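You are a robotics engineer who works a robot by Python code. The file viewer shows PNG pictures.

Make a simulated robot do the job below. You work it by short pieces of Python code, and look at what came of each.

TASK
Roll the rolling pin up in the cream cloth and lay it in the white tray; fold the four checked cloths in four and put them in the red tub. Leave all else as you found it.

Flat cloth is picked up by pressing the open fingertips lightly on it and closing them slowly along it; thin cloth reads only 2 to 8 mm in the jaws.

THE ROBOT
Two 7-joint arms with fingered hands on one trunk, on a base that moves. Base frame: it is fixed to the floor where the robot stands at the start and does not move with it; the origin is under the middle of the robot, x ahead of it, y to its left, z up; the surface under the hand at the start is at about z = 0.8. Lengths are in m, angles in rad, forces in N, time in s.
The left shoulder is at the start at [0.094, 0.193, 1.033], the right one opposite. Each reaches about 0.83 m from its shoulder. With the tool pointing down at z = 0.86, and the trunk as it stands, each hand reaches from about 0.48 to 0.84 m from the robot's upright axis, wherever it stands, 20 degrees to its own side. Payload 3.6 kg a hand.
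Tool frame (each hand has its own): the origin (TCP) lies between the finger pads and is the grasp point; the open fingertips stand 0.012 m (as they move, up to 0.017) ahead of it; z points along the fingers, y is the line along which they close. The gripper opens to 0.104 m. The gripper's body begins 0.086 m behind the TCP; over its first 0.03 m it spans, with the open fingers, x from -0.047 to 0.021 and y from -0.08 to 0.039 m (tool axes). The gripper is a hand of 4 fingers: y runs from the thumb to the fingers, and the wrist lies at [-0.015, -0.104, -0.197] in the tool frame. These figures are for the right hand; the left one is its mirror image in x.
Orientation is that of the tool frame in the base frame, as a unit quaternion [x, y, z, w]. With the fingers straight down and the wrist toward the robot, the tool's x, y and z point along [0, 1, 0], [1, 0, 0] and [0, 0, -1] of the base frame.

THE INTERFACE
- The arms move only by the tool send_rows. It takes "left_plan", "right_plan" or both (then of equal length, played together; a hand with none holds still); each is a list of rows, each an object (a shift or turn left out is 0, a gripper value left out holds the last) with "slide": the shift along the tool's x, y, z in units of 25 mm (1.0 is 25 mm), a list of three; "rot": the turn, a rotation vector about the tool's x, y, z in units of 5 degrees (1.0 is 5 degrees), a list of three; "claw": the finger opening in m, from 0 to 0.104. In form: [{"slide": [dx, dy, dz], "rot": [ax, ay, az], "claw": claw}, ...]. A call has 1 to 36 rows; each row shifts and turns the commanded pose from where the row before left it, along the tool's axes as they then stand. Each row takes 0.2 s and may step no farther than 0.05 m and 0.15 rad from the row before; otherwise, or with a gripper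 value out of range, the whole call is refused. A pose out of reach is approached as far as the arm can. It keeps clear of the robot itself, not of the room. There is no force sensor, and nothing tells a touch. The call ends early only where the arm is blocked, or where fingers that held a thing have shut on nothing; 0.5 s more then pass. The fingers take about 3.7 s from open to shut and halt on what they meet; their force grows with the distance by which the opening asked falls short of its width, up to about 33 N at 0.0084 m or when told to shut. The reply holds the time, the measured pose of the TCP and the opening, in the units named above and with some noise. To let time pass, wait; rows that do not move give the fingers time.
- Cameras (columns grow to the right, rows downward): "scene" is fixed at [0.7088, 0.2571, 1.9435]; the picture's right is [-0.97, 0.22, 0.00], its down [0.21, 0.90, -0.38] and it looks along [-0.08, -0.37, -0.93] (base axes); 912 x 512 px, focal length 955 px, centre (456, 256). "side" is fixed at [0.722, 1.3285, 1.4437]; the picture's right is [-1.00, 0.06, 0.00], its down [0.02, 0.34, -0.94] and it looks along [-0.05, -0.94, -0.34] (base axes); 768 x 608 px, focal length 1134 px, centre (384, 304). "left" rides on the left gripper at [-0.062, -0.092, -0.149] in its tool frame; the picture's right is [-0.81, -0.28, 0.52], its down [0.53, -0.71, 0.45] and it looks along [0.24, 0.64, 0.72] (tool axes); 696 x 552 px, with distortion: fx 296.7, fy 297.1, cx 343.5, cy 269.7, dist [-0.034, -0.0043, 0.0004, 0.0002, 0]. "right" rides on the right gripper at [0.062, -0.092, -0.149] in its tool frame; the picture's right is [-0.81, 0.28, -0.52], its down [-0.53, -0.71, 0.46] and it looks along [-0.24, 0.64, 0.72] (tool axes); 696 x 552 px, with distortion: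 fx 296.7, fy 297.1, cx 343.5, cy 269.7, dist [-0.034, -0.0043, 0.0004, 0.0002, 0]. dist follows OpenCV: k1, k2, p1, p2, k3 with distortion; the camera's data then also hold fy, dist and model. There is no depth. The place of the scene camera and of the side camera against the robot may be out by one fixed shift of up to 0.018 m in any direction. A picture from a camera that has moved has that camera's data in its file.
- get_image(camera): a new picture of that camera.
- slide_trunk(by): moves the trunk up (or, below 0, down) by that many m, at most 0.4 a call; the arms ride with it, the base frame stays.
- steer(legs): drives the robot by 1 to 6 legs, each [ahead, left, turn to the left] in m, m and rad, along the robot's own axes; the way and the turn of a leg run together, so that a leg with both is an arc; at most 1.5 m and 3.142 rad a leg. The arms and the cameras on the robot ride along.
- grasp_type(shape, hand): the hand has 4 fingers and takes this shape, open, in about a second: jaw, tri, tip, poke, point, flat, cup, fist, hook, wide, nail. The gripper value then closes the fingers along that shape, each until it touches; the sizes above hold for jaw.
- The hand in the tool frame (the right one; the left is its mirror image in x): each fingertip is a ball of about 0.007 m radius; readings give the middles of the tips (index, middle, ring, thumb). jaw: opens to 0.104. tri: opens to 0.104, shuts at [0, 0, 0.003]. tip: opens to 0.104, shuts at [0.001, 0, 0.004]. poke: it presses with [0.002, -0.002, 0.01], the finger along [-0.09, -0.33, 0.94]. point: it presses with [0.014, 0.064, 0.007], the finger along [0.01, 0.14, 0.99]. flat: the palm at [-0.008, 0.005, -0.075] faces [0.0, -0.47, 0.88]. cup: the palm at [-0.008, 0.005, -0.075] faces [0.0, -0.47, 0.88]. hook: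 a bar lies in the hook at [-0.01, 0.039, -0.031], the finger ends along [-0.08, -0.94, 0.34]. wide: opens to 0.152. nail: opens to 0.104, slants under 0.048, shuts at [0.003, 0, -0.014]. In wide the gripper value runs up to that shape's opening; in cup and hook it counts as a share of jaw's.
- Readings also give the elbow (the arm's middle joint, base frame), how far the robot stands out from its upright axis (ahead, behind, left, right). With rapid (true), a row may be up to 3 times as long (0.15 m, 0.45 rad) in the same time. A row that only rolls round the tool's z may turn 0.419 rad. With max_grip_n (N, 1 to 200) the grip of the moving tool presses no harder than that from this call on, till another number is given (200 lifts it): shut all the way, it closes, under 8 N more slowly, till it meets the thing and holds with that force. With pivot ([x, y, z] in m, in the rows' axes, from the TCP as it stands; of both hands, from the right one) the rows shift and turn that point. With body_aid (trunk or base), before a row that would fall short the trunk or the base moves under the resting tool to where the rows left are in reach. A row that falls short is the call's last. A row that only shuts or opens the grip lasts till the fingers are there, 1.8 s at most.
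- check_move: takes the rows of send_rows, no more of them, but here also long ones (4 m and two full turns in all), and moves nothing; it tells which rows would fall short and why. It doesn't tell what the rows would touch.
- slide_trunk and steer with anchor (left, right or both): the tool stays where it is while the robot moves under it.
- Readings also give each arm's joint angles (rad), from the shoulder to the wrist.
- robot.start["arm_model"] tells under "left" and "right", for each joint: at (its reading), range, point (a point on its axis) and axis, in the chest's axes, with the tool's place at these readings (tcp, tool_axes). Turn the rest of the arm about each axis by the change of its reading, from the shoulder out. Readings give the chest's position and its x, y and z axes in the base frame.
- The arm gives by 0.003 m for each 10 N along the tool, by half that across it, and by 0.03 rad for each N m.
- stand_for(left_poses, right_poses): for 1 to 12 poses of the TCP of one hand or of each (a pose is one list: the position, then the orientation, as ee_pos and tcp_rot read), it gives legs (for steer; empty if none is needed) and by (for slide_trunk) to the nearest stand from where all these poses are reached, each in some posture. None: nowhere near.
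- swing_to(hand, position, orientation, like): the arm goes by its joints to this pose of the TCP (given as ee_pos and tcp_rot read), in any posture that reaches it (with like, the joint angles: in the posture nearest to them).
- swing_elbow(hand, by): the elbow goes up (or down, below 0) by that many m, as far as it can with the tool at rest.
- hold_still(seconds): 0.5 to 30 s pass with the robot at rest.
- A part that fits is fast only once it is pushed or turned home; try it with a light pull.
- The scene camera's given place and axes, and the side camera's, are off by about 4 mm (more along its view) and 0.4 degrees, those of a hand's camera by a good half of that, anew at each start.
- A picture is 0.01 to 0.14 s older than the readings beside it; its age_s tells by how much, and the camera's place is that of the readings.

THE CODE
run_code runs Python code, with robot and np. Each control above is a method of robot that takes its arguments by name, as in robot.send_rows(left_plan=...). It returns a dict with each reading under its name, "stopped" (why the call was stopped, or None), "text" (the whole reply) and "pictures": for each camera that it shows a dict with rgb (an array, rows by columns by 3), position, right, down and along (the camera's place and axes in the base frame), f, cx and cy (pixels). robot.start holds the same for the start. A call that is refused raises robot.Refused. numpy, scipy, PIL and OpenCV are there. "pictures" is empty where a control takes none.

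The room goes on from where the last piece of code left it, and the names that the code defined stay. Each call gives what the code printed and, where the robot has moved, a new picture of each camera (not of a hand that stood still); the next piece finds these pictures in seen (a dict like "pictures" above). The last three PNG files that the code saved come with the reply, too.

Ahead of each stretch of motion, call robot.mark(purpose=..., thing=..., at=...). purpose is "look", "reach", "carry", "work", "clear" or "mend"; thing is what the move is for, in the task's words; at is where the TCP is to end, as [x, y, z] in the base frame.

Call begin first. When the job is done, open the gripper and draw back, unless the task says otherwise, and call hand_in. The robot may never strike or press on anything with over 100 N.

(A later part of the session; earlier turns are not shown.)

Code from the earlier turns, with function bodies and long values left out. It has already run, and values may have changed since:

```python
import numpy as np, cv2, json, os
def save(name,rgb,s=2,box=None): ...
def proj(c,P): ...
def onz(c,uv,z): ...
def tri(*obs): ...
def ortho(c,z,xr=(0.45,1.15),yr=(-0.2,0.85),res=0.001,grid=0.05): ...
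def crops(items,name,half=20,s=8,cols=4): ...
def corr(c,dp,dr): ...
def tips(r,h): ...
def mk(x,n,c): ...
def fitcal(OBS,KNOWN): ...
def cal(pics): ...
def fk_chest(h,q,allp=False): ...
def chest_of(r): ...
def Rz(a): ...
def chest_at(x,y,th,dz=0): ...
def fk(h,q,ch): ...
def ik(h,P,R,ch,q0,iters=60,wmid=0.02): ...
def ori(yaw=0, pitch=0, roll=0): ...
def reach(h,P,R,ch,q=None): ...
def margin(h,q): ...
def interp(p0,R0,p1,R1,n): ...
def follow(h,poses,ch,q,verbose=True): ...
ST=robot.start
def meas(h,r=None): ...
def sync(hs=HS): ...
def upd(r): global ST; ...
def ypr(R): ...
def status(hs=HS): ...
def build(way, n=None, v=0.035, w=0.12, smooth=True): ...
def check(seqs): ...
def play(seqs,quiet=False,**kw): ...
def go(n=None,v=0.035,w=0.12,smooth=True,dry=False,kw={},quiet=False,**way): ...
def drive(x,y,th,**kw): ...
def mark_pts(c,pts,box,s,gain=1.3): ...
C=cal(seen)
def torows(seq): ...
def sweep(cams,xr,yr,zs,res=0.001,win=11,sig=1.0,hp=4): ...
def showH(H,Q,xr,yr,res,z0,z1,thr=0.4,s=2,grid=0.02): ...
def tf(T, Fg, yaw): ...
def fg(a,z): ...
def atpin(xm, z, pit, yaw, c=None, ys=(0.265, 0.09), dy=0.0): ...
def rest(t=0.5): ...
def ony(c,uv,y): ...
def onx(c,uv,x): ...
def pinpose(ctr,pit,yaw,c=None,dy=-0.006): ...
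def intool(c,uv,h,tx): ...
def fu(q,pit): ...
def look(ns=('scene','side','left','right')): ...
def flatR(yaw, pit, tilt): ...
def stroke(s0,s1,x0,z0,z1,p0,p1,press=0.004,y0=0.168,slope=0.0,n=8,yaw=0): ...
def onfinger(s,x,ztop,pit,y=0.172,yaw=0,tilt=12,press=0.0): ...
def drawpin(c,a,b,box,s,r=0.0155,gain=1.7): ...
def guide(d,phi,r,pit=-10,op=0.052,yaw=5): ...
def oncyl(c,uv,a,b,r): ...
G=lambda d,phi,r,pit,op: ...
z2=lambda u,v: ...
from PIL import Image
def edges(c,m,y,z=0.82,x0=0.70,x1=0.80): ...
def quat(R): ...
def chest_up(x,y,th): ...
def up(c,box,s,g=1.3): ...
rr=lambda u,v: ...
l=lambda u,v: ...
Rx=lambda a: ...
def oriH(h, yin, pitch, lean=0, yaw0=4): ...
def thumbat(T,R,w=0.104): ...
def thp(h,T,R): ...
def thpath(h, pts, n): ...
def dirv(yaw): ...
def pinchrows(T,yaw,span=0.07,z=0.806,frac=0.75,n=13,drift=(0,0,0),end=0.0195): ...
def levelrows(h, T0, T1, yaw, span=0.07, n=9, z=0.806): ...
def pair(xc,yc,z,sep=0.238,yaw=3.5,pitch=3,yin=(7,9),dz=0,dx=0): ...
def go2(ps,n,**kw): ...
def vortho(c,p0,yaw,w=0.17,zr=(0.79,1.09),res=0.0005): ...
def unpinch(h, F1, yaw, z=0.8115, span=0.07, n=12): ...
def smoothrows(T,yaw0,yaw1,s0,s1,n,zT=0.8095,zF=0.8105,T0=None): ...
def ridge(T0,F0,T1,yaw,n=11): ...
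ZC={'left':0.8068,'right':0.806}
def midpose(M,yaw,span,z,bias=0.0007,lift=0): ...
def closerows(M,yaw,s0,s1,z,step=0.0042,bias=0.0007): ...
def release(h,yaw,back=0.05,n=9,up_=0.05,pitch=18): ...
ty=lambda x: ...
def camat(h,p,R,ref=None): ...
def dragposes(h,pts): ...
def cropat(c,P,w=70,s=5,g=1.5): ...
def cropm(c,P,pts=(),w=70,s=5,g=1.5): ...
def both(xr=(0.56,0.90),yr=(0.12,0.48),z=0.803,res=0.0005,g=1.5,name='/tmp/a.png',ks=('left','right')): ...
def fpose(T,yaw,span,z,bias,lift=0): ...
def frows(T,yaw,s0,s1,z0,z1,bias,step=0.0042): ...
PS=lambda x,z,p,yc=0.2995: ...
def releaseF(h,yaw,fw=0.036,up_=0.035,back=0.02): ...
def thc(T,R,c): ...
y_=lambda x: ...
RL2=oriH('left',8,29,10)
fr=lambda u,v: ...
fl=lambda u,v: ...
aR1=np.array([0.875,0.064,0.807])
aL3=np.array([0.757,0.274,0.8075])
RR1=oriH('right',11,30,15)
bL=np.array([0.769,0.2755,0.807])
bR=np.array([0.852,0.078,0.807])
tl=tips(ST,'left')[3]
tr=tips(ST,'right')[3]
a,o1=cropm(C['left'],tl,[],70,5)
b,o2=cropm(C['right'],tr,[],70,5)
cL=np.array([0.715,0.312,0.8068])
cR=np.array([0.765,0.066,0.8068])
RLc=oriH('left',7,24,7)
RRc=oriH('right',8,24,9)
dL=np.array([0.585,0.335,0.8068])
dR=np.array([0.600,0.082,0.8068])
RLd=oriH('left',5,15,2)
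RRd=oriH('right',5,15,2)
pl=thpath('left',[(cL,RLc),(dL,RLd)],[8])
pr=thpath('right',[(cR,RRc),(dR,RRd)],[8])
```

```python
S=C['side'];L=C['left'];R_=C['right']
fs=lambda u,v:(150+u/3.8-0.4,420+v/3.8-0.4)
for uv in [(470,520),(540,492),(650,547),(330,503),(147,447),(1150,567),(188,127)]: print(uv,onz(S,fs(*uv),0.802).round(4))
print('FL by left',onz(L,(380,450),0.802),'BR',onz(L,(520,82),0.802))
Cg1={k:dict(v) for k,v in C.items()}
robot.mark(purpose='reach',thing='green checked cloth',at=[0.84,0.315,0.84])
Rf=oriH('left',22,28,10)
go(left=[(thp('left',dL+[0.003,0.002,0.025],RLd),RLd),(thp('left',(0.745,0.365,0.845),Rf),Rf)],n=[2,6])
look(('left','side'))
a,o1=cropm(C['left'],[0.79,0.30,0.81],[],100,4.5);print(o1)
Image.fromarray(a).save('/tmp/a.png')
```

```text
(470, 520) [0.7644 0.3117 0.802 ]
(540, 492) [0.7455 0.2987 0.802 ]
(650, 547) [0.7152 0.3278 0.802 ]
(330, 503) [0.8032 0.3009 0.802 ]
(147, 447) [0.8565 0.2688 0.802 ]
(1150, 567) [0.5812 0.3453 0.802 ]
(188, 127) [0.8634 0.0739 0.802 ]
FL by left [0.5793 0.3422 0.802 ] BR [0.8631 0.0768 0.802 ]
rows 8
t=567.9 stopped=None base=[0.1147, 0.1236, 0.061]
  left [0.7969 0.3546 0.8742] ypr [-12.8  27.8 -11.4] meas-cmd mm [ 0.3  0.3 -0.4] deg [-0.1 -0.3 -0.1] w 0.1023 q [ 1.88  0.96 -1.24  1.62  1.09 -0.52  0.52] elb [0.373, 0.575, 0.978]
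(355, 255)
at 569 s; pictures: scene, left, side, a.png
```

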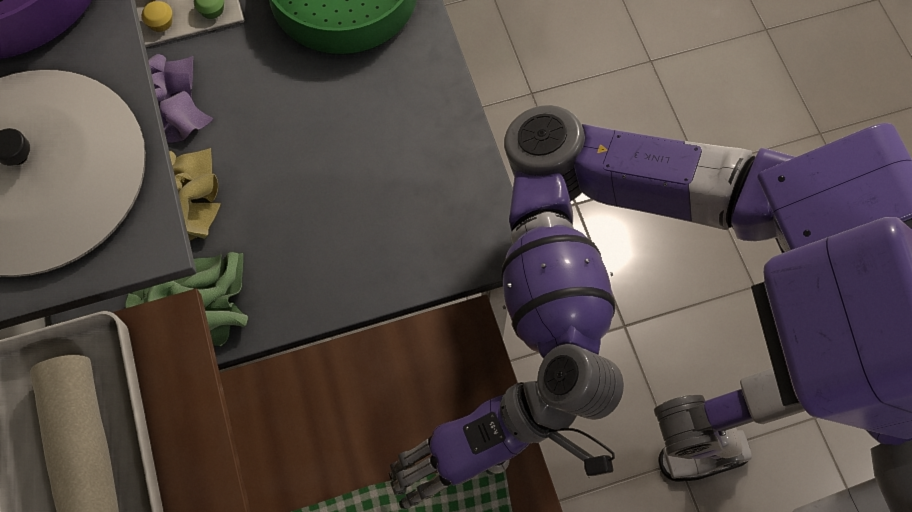

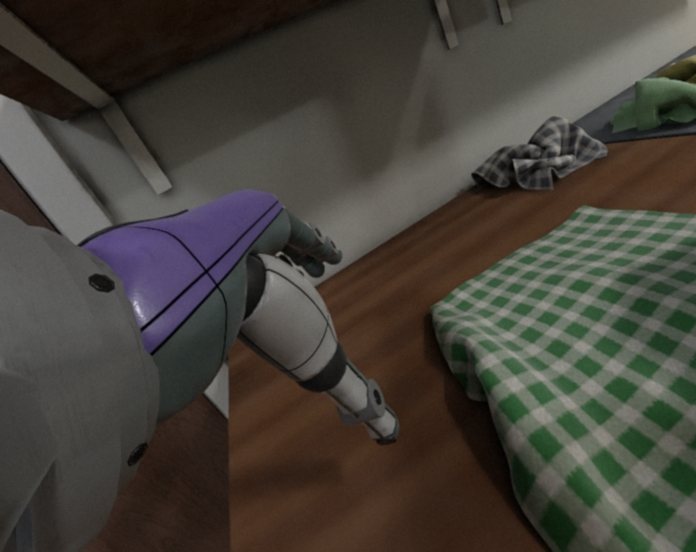

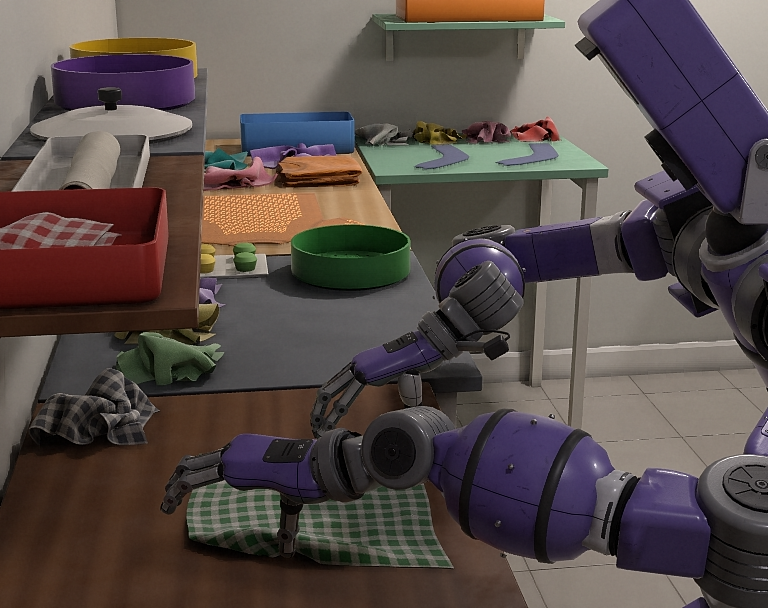

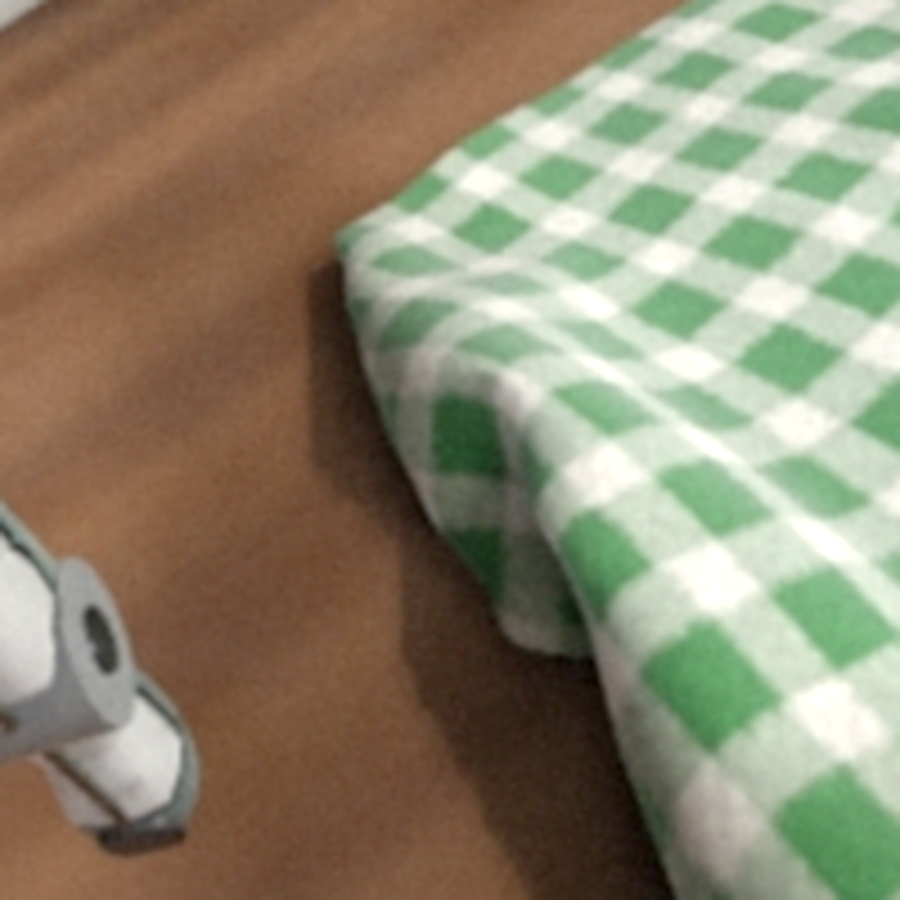

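```python
robot.mark(purpose='work',thing='green checked cloth',at=[0.74,0.045,0.811])
Mr=np.array([0.742,0.108]);SPW=0.117;Yr=6
zr=ZC['right']+0.0003
go(right=[(thp('right',dR+[0.003,0,0.024],RRd),RRd),midpose(Mr,Yr,SPW,zr,bias=-0.0003,lift=0.018),midpose(Mr,Yr,SPW,zr,bias=-0.0003)],n=[2,5,3])
print(tips(ST,'right').round(4).tolist())
Mr2=Mr+[-0.004,-0.06]
go(right=[midpose(Mr2,Yr,SPW,zr,bias=-0.0003)],n=[6],smooth=False)
look(('left','right','side'))
a,o1=cropm(C['left'],[0.79,0.25,0.81],[],110,4);print(o1)
Image.fromarray(a).save('/tmp/a.png')
save('/tmp/b.png',up(C['side'],(150,400,470,608),3.8,1.4),1)
```

```text
rows 10
t=572.7 stopped=None base=[0.1147, 0.1236, 0.061]
  right [0.7428 0.1086 0.8113] ypr [ 6.2  0.8 -0.2] meas-cmd mm [0.8 0.6 1.5] deg [-0.2 -0.5  0.2] w 0.101 q [ 1.93  0.51 -1.29  1.69 -2.37  1.43 -2.07] elb [0.5059, -0.1709, 0.964]
[[0.8006, 0.1204, 0.8085], [0.8022, 0.1033, 0.8078], [0.8036, 0.0867, 0.812], [0.6852, 0.1027, 0.8084]]
rows 6
t=574.4 stopped=None base=[0.1147, 0.1236, 0.061]
  right [0.7393 0.0493 0.8113] ypr [ 6.3  0.9 -0.1] meas-cmd mm [1.3 1.3 1.5] deg [-0.1 -0.6  0.3] w 0.0959 q [ 1.91  0.68 -1.26  1.78 -2.33  1.37 -2.13] elb [0.482, -0.22, 0.966]
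(401, 208)
at 574 s; pictures: scene, right, side, a.png, b.png
```

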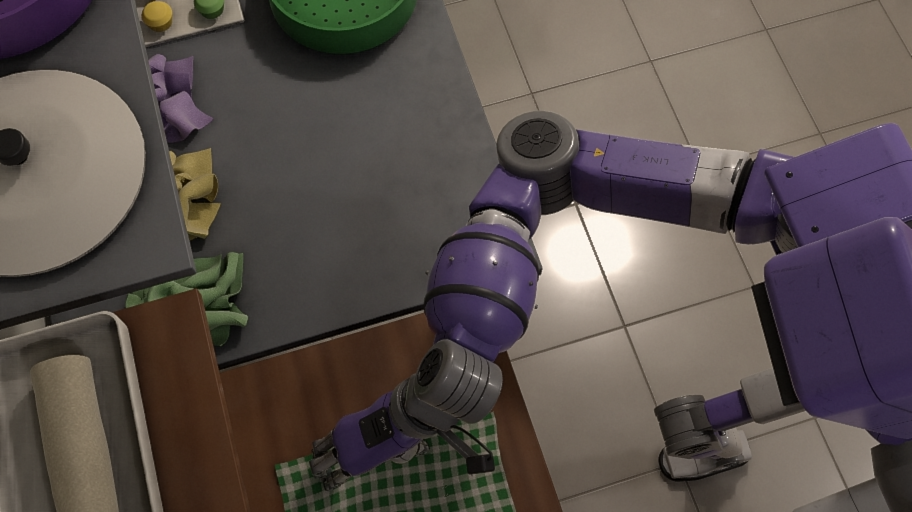

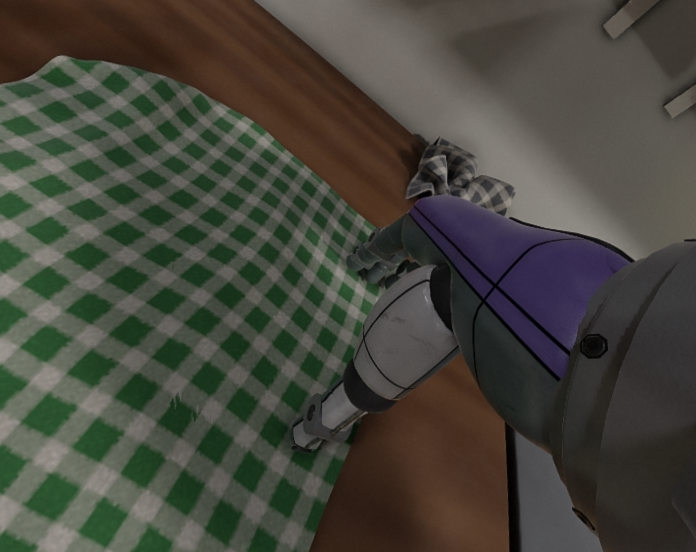

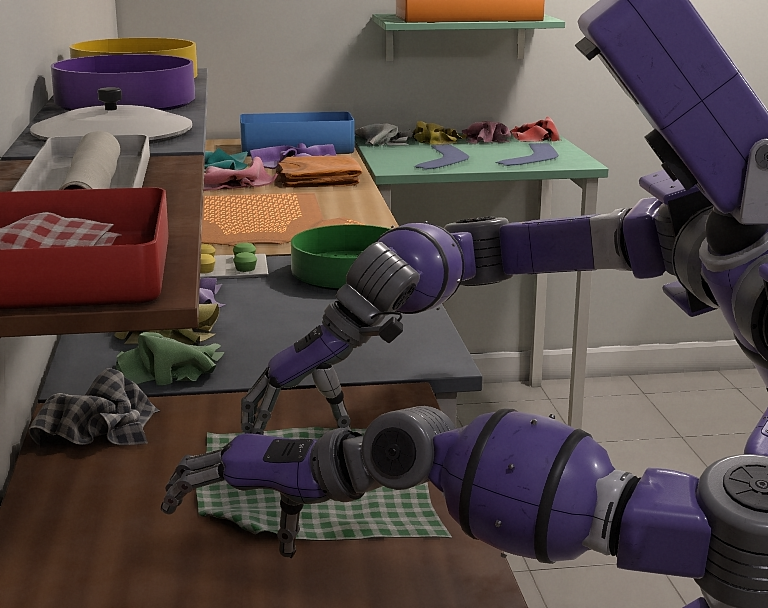

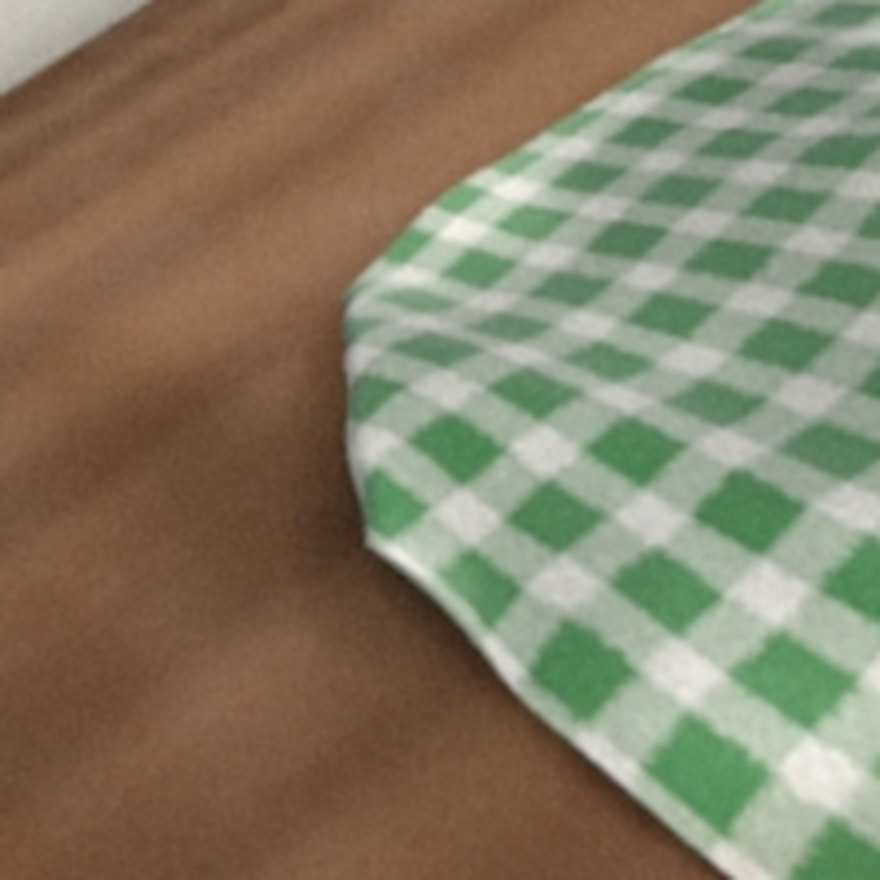

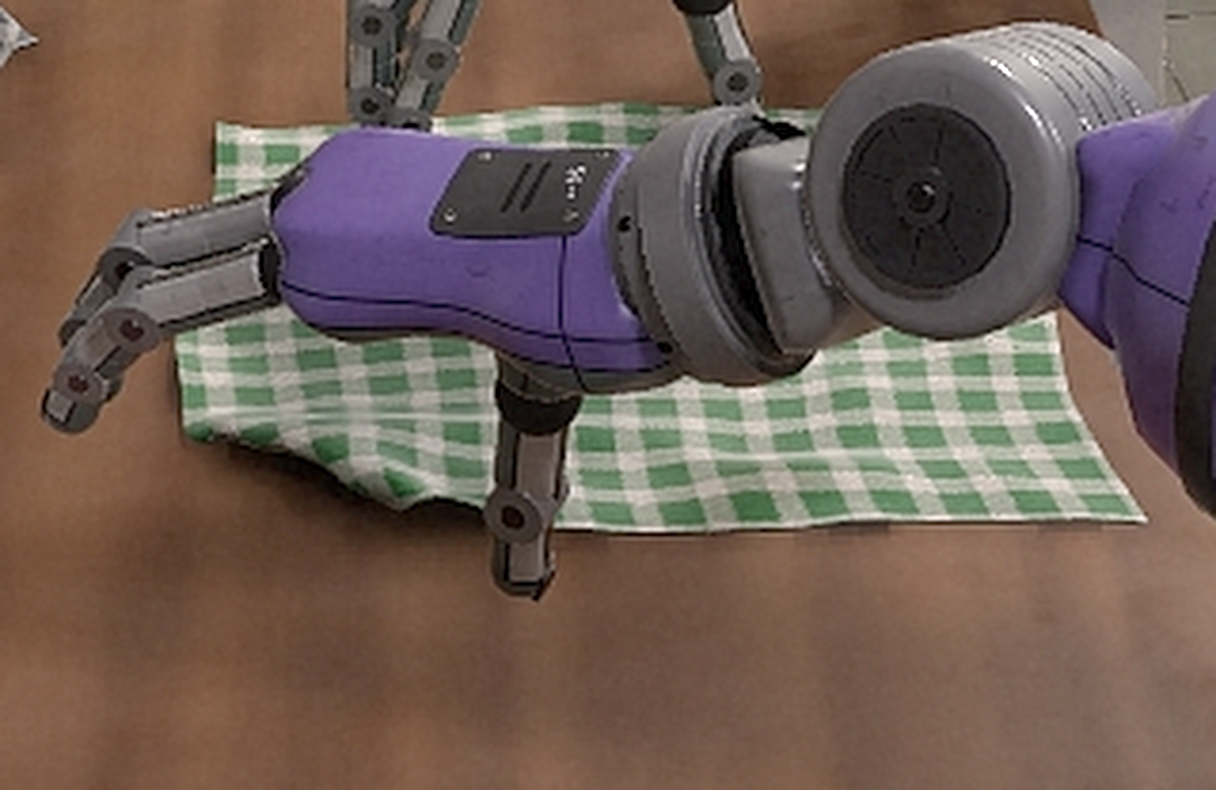

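```python
robot.mark(purpose='reach',thing='green checked cloth',at=[0.722,0.25,0.812])
SP=0.072;YL,YR=-3,7
ML=np.array([0.722,0.252]);MR=np.array([0.725,0.052])
go(left=[((0.765,0.31,0.862),ori(-8,14,-4),0.08),midpose(ML,YL,SP,ZC['left'],lift=0.032)],
   right=[midpose(Mr2,Yr,SPW,zr,lift=0.022),midpose(MR,YR,SP,ZC['right'],lift=0.032)],n=[3,8])
look()
both((0.55,0.89),(-0.02,0.34),name='/tmp/a.png')
both((0.55,0.89),(-0.02,0.34),name='/tmp/b.png',ks=('side','scene'))
```

```text
rows 11
t=577.7 stopped=None base=[0.1147, 0.1236, 0.061]
  left [0.723  0.2521 0.8416] ypr [-3.   1.5 -0.1] meas-cmd mm [ 1.1  0.1 -0.7] deg [-0.1 -0.1 -0. ] w 0.057 q [ 2.03  0.65 -1.33  1.79  0.9  -1.36  1.01] elb [0.448, 0.506, 0.992]
  right [0.7259 0.0515 0.8404] ypr [ 7.2  1.7 -0. ] meas-cmd mm [ 1.  -0.5 -1.1] deg [ 0.  -0.4  0.2] w 0.0559 q [ 1.95  0.7  -1.24  1.86 -2.29  1.43 -2.12] elb [0.482, -0.226, 0.977]
at 578 s; pictures: scene, right, left, side, a.png, b.png
```

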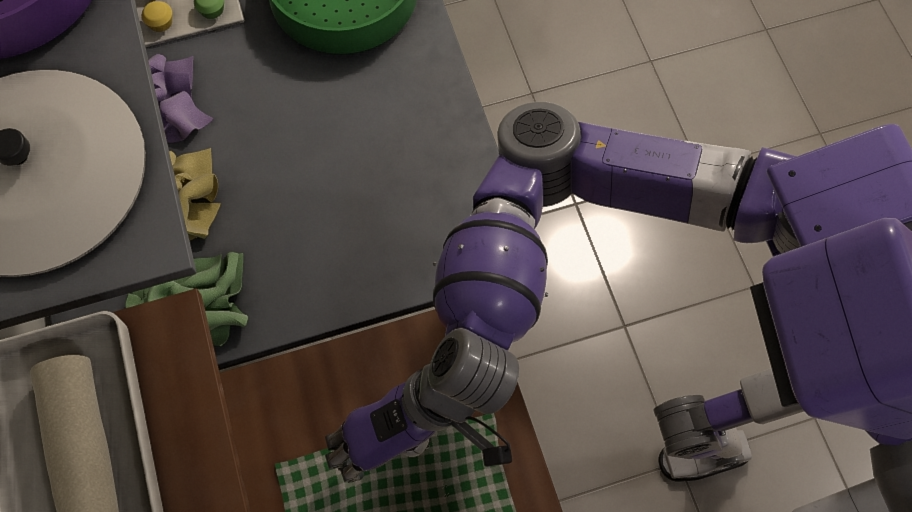

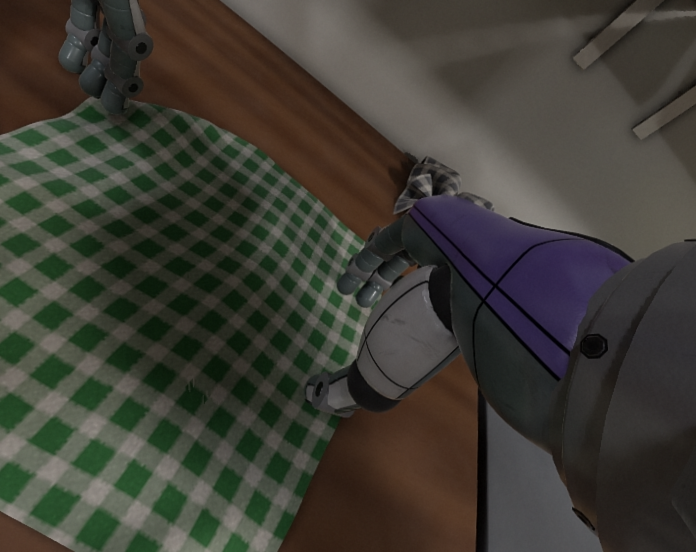

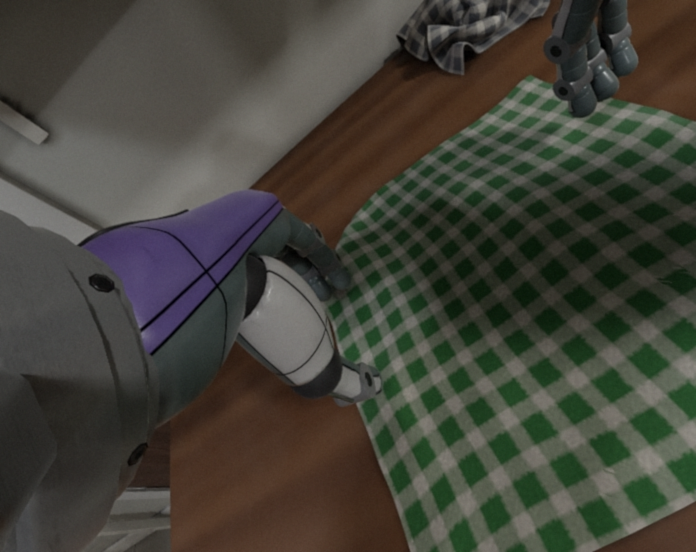

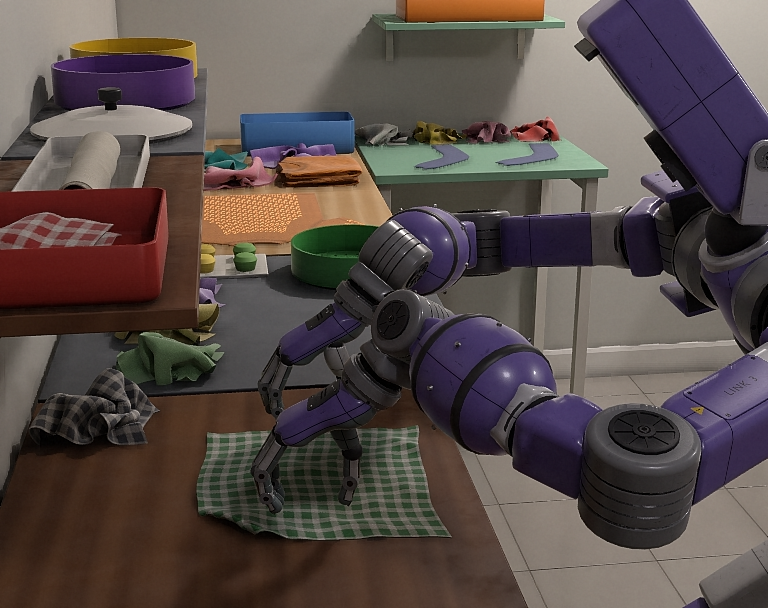

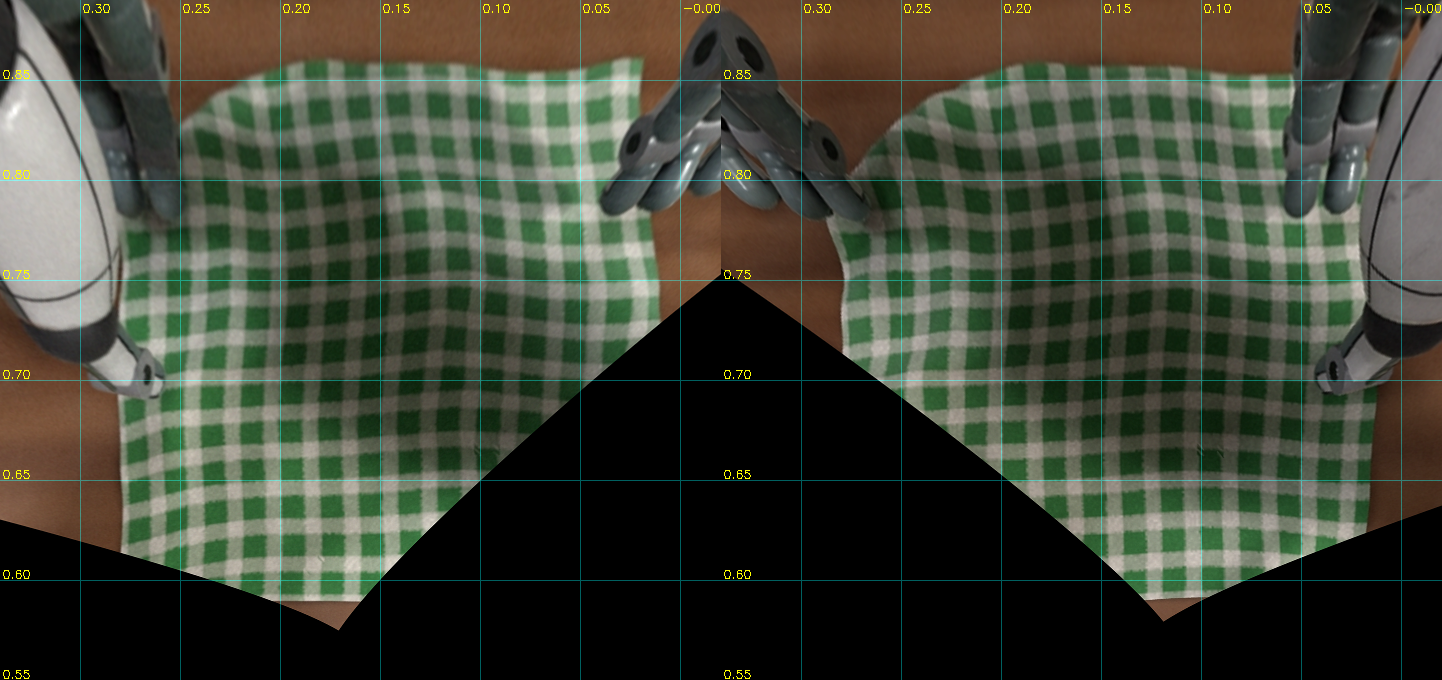

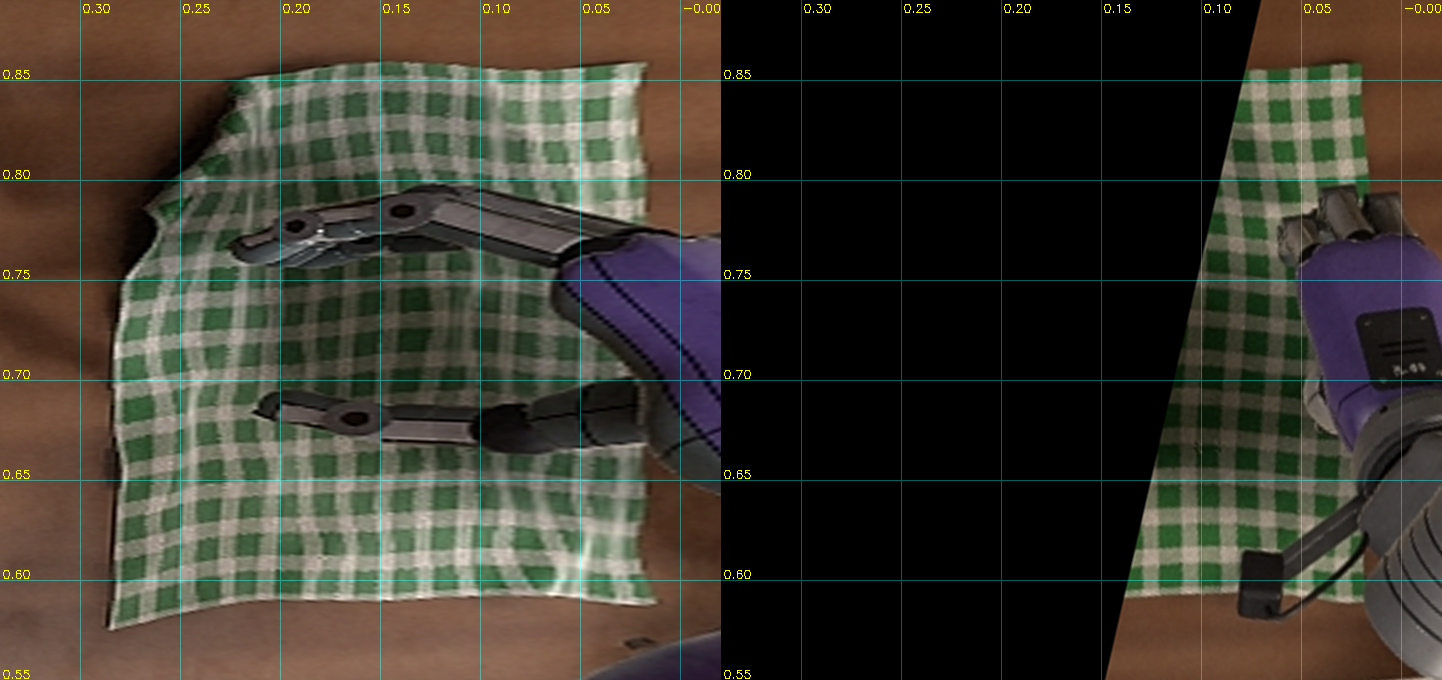

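```python
ML=np.array([0.7165,0.247]);MR=np.array([0.7225,0.0465])
TLp=ML-dirv(YL)[:2]*SP/2;TRp=MR-dirv(YR)[:2]*SP/2
ZL_,ZR_=0.8079,0.8069;BL_,BR_=-0.0001,-0.0005
go(left=[fpose(TLp,YL,SP,ZL_,BL_,0.008),fpose(TLp,YL,SP,ZL_,BL_)],right=[fpose(TRp,YR,SP,ZR_,BR_,0.008),fpose(TRp,YR,SP,ZR_,BR_)],n=[3,2])
for h in ('left','right'): print(h,tips(ST,h).round(4).tolist())
cl=frows(TLp,YL,SP,0.042,ZL_,ZL_,BL_);cr=frows(TRp,YR,SP,0.042,ZR_,ZR_,BR_)
go(left=cl,right=cr,n=[1]*len(cl),smooth=False)
for h in ('left','right'): print(h,tips(ST,h).round(4).tolist())
look(('left','right','side'))
both((0.55,0.89),(-0.02,0.34),name='/tmp/a.png')
L=C['left'];R_=C['right']
save('/tmp/b.png',np.hstack([up(R_,(0,20,200,220),3.5,2.0),up(L,(496,20,696,220),3.5,2.0)]),1)
both((0.55,0.89),(-0.02,0.34),name='/tmp/c.png',ks=('side',))
```

```text
rows 5
t=579.2 stopped=None base=[0.1148, 0.1236, 0.061]
  left [0.7178 0.2465 0.8136] ypr [-3.  1.  0.] meas-cmd mm [ 1.3 -0.5  2.2] deg [ 0.  -0.3  0. ] w 0.057 q [ 1.98  0.64 -1.35  1.8   0.85 -1.34  1.04] elb [0.447, 0.503, 0.978]
  right [0.723  0.0462 0.8124] ypr [ 7.2  0.3 -0. ] meas-cmd mm [ 0.5 -0.3  2. ] deg [-0.   0.1  0.2] w 0.0565 q [ 1.9   0.71 -1.25  1.85 -2.31  1.39 -2.12] elb [0.477, -0.229, 0.965]
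left [[0.7535, 0.2381, 0.8099], [0.754, 0.2559, 0.8104], [0.7548, 0.2727, 0.8142], [0.6817, 0.2488, 0.8107]]
right [[0.7571, 0.0558, 0.8077], [0.7598, 0.0393, 0.8087], [0.7611, 0.0238, 0.8126], [0.6872, 0.0413, 0.8086]]
rows 7
t=581.0 stopped=None base=[0.1148, 0.1236, 0.061]
  left [0.7031 0.2473 0.8122] ypr [-3.1  1.6  0. ] meas-cmd mm [ 1.7 -0.5  0.8] deg [ 0.  -0.4 -0.1] w 0.0242 q [ 1.98  0.68 -1.36  1.87  0.83 -1.35  1.09] elb [0.44, 0.512, 0.979]
  right [0.709  0.0446 0.8128] ypr [7.3 0.9 0. ] meas-cmd mm [ 1.4 -0.1  2.4] deg [ 0.1 -0.2  0.3] w 0.0264 q [ 1.89  0.74 -1.25  1.92 -2.33  1.41 -2.08] elb [0.471, -0.2371, 0.965]
left [[0.7204, 0.2402, 0.81], [0.7243, 0.2574, 0.8094], [0.7216, 0.2738, 0.8131], [0.6935, 0.2471, 0.812]]
right [[0.7293, 0.0529, 0.809], [0.7316, 0.0366, 0.8089], [0.7334, 0.0208, 0.812], [0.6895, 0.0424, 0.8096]]
at 582 s; pictures: scene, right, left, side, a.png, b.png, c.png
```

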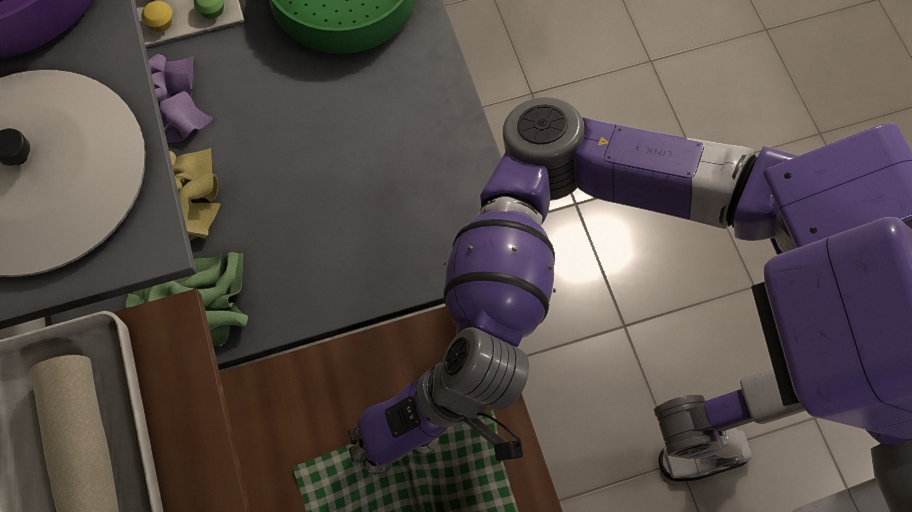

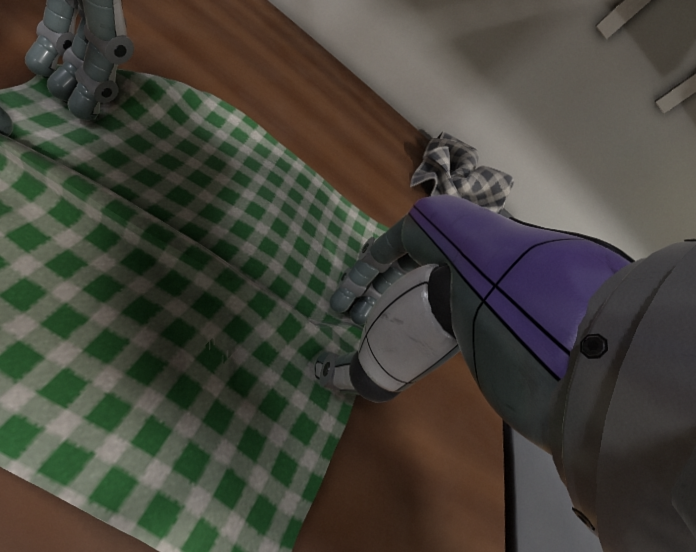

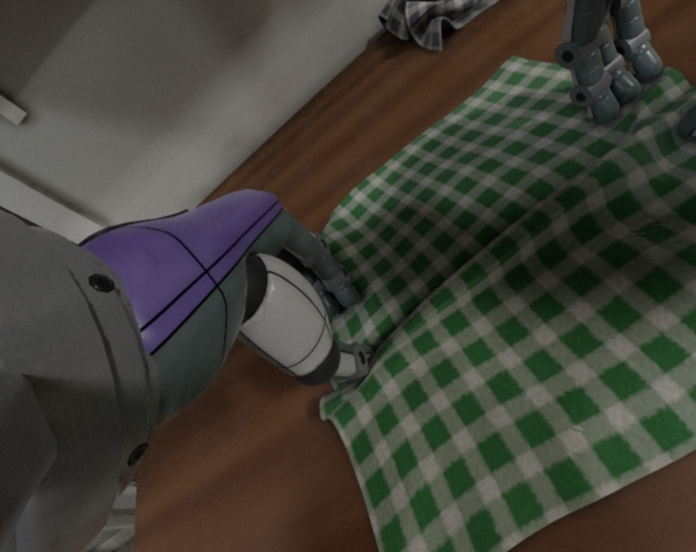

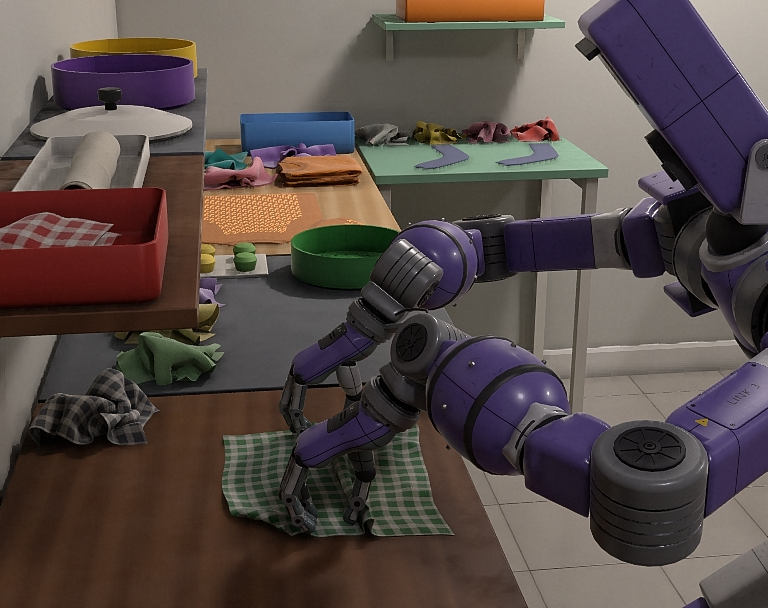

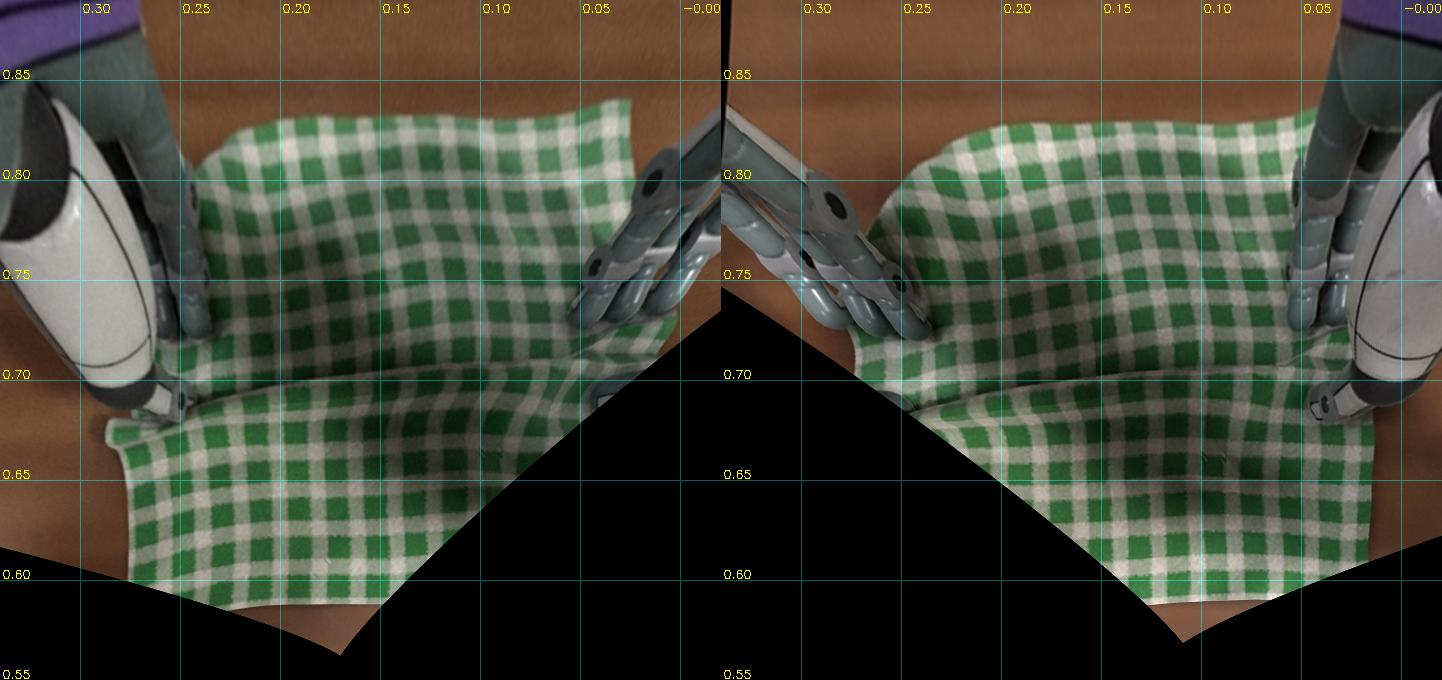

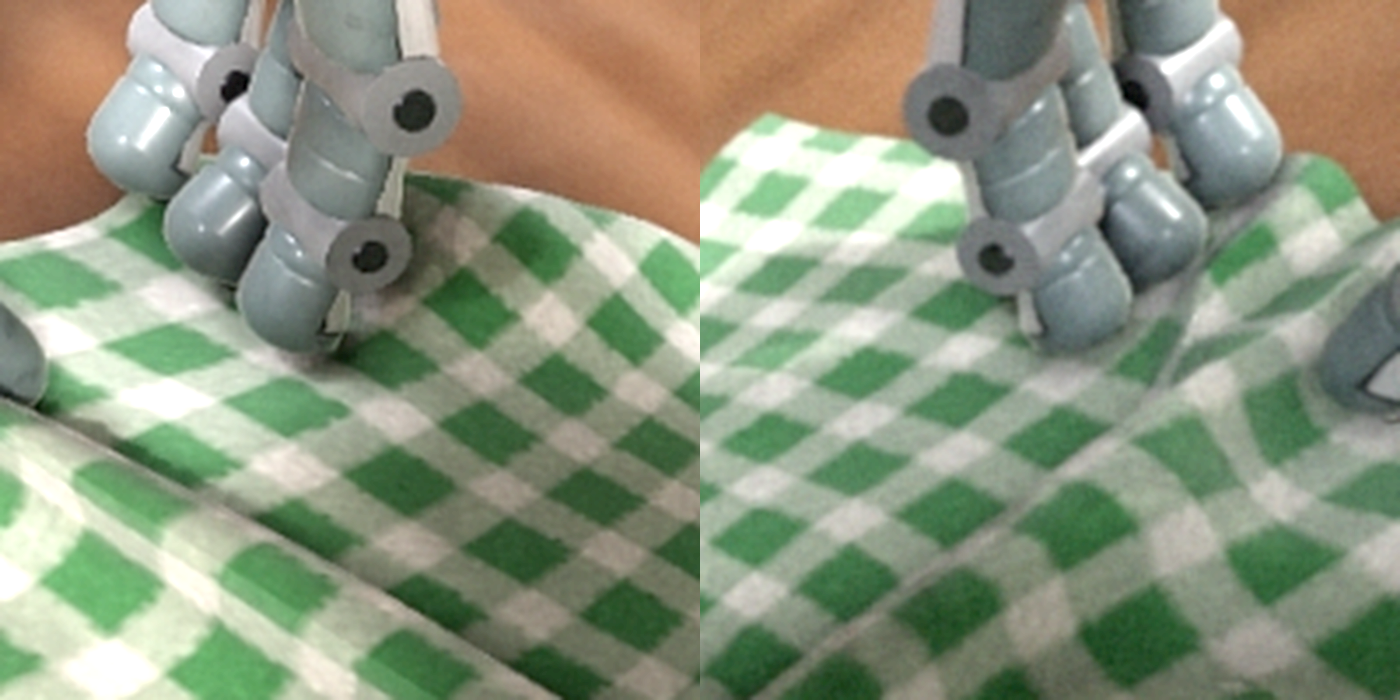

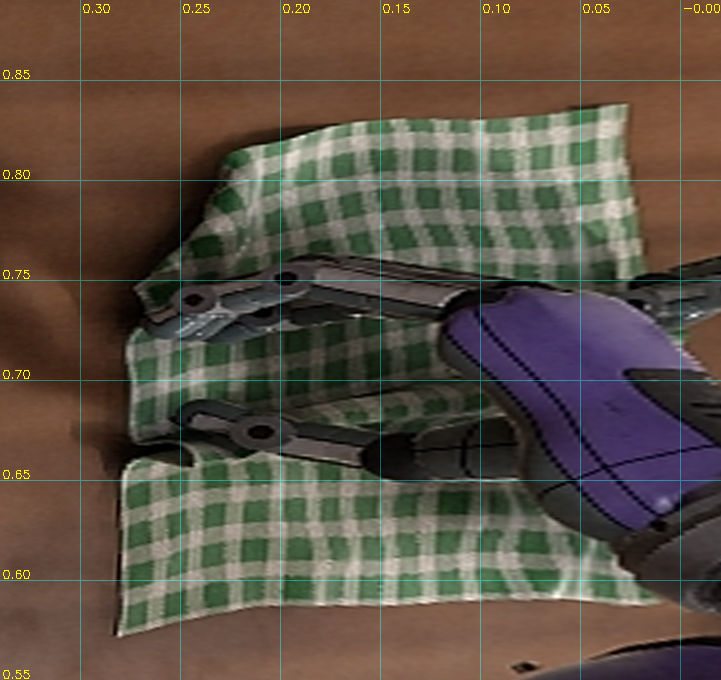

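```python
status()
```

```text
t=581.0 stopped=None base=[0.1148, 0.1236, 0.061]
  left [0.7031 0.2473 0.8122] ypr [-3.1  1.6  0. ] meas-cmd mm [ 1.7 -0.5  0.8] deg [ 0.  -0.4 -0.1] w 0.0242 q [ 1.98  0.68 -1.36  1.87  0.83 -1.35  1.09] elb [0.44, 0.512, 0.979]
  right [0.709  0.0446 0.8128] ypr [7.3 0.9 0. ] meas-cmd mm [ 1.4 -0.1  2.4] deg [ 0.1 -0.2  0.3] w 0.0264 q [ 1.89  0.74 -1.25  1.92 -2.33  1.41 -2.08] elb [0.471, -0.2371, 0.965]
at 582 s; pictures: none, as the robot has not moved
```

```python
look()
print(tips(ST,'left'));print(tips(ST,'right'))
Image.fromarray(np.hstack([C['left']['rgb'],C['right']['rgb']])).save('/tmp/b.png')
both((0.54,0.90),(-0.04,0.34),0.803,0.0005,1.5,'/tmp/a.png',('left','right'))
ims=[cropm(C[k],[0.70,0.17,0.81],[],w=110,s=3)[0] for k in ('scene','side')]
Image.fromarray(np.hstack(ims)).save('/tmp/c.png')
```

```text
[[0.7204 0.2402 0.81  ]
 [0.7243 0.2574 0.8094]
 [0.7216 0.2738 0.8131]
 [0.6935 0.2471 0.812 ]]
[[0.7293 0.0529 0.809 ]
 [0.7316 0.0366 0.8089]
 [0.7334 0.0208 0.812 ]
 [0.6895 0.0424 0.8096]]
at 582 s; pictures: b.png, a.png, c.png
```

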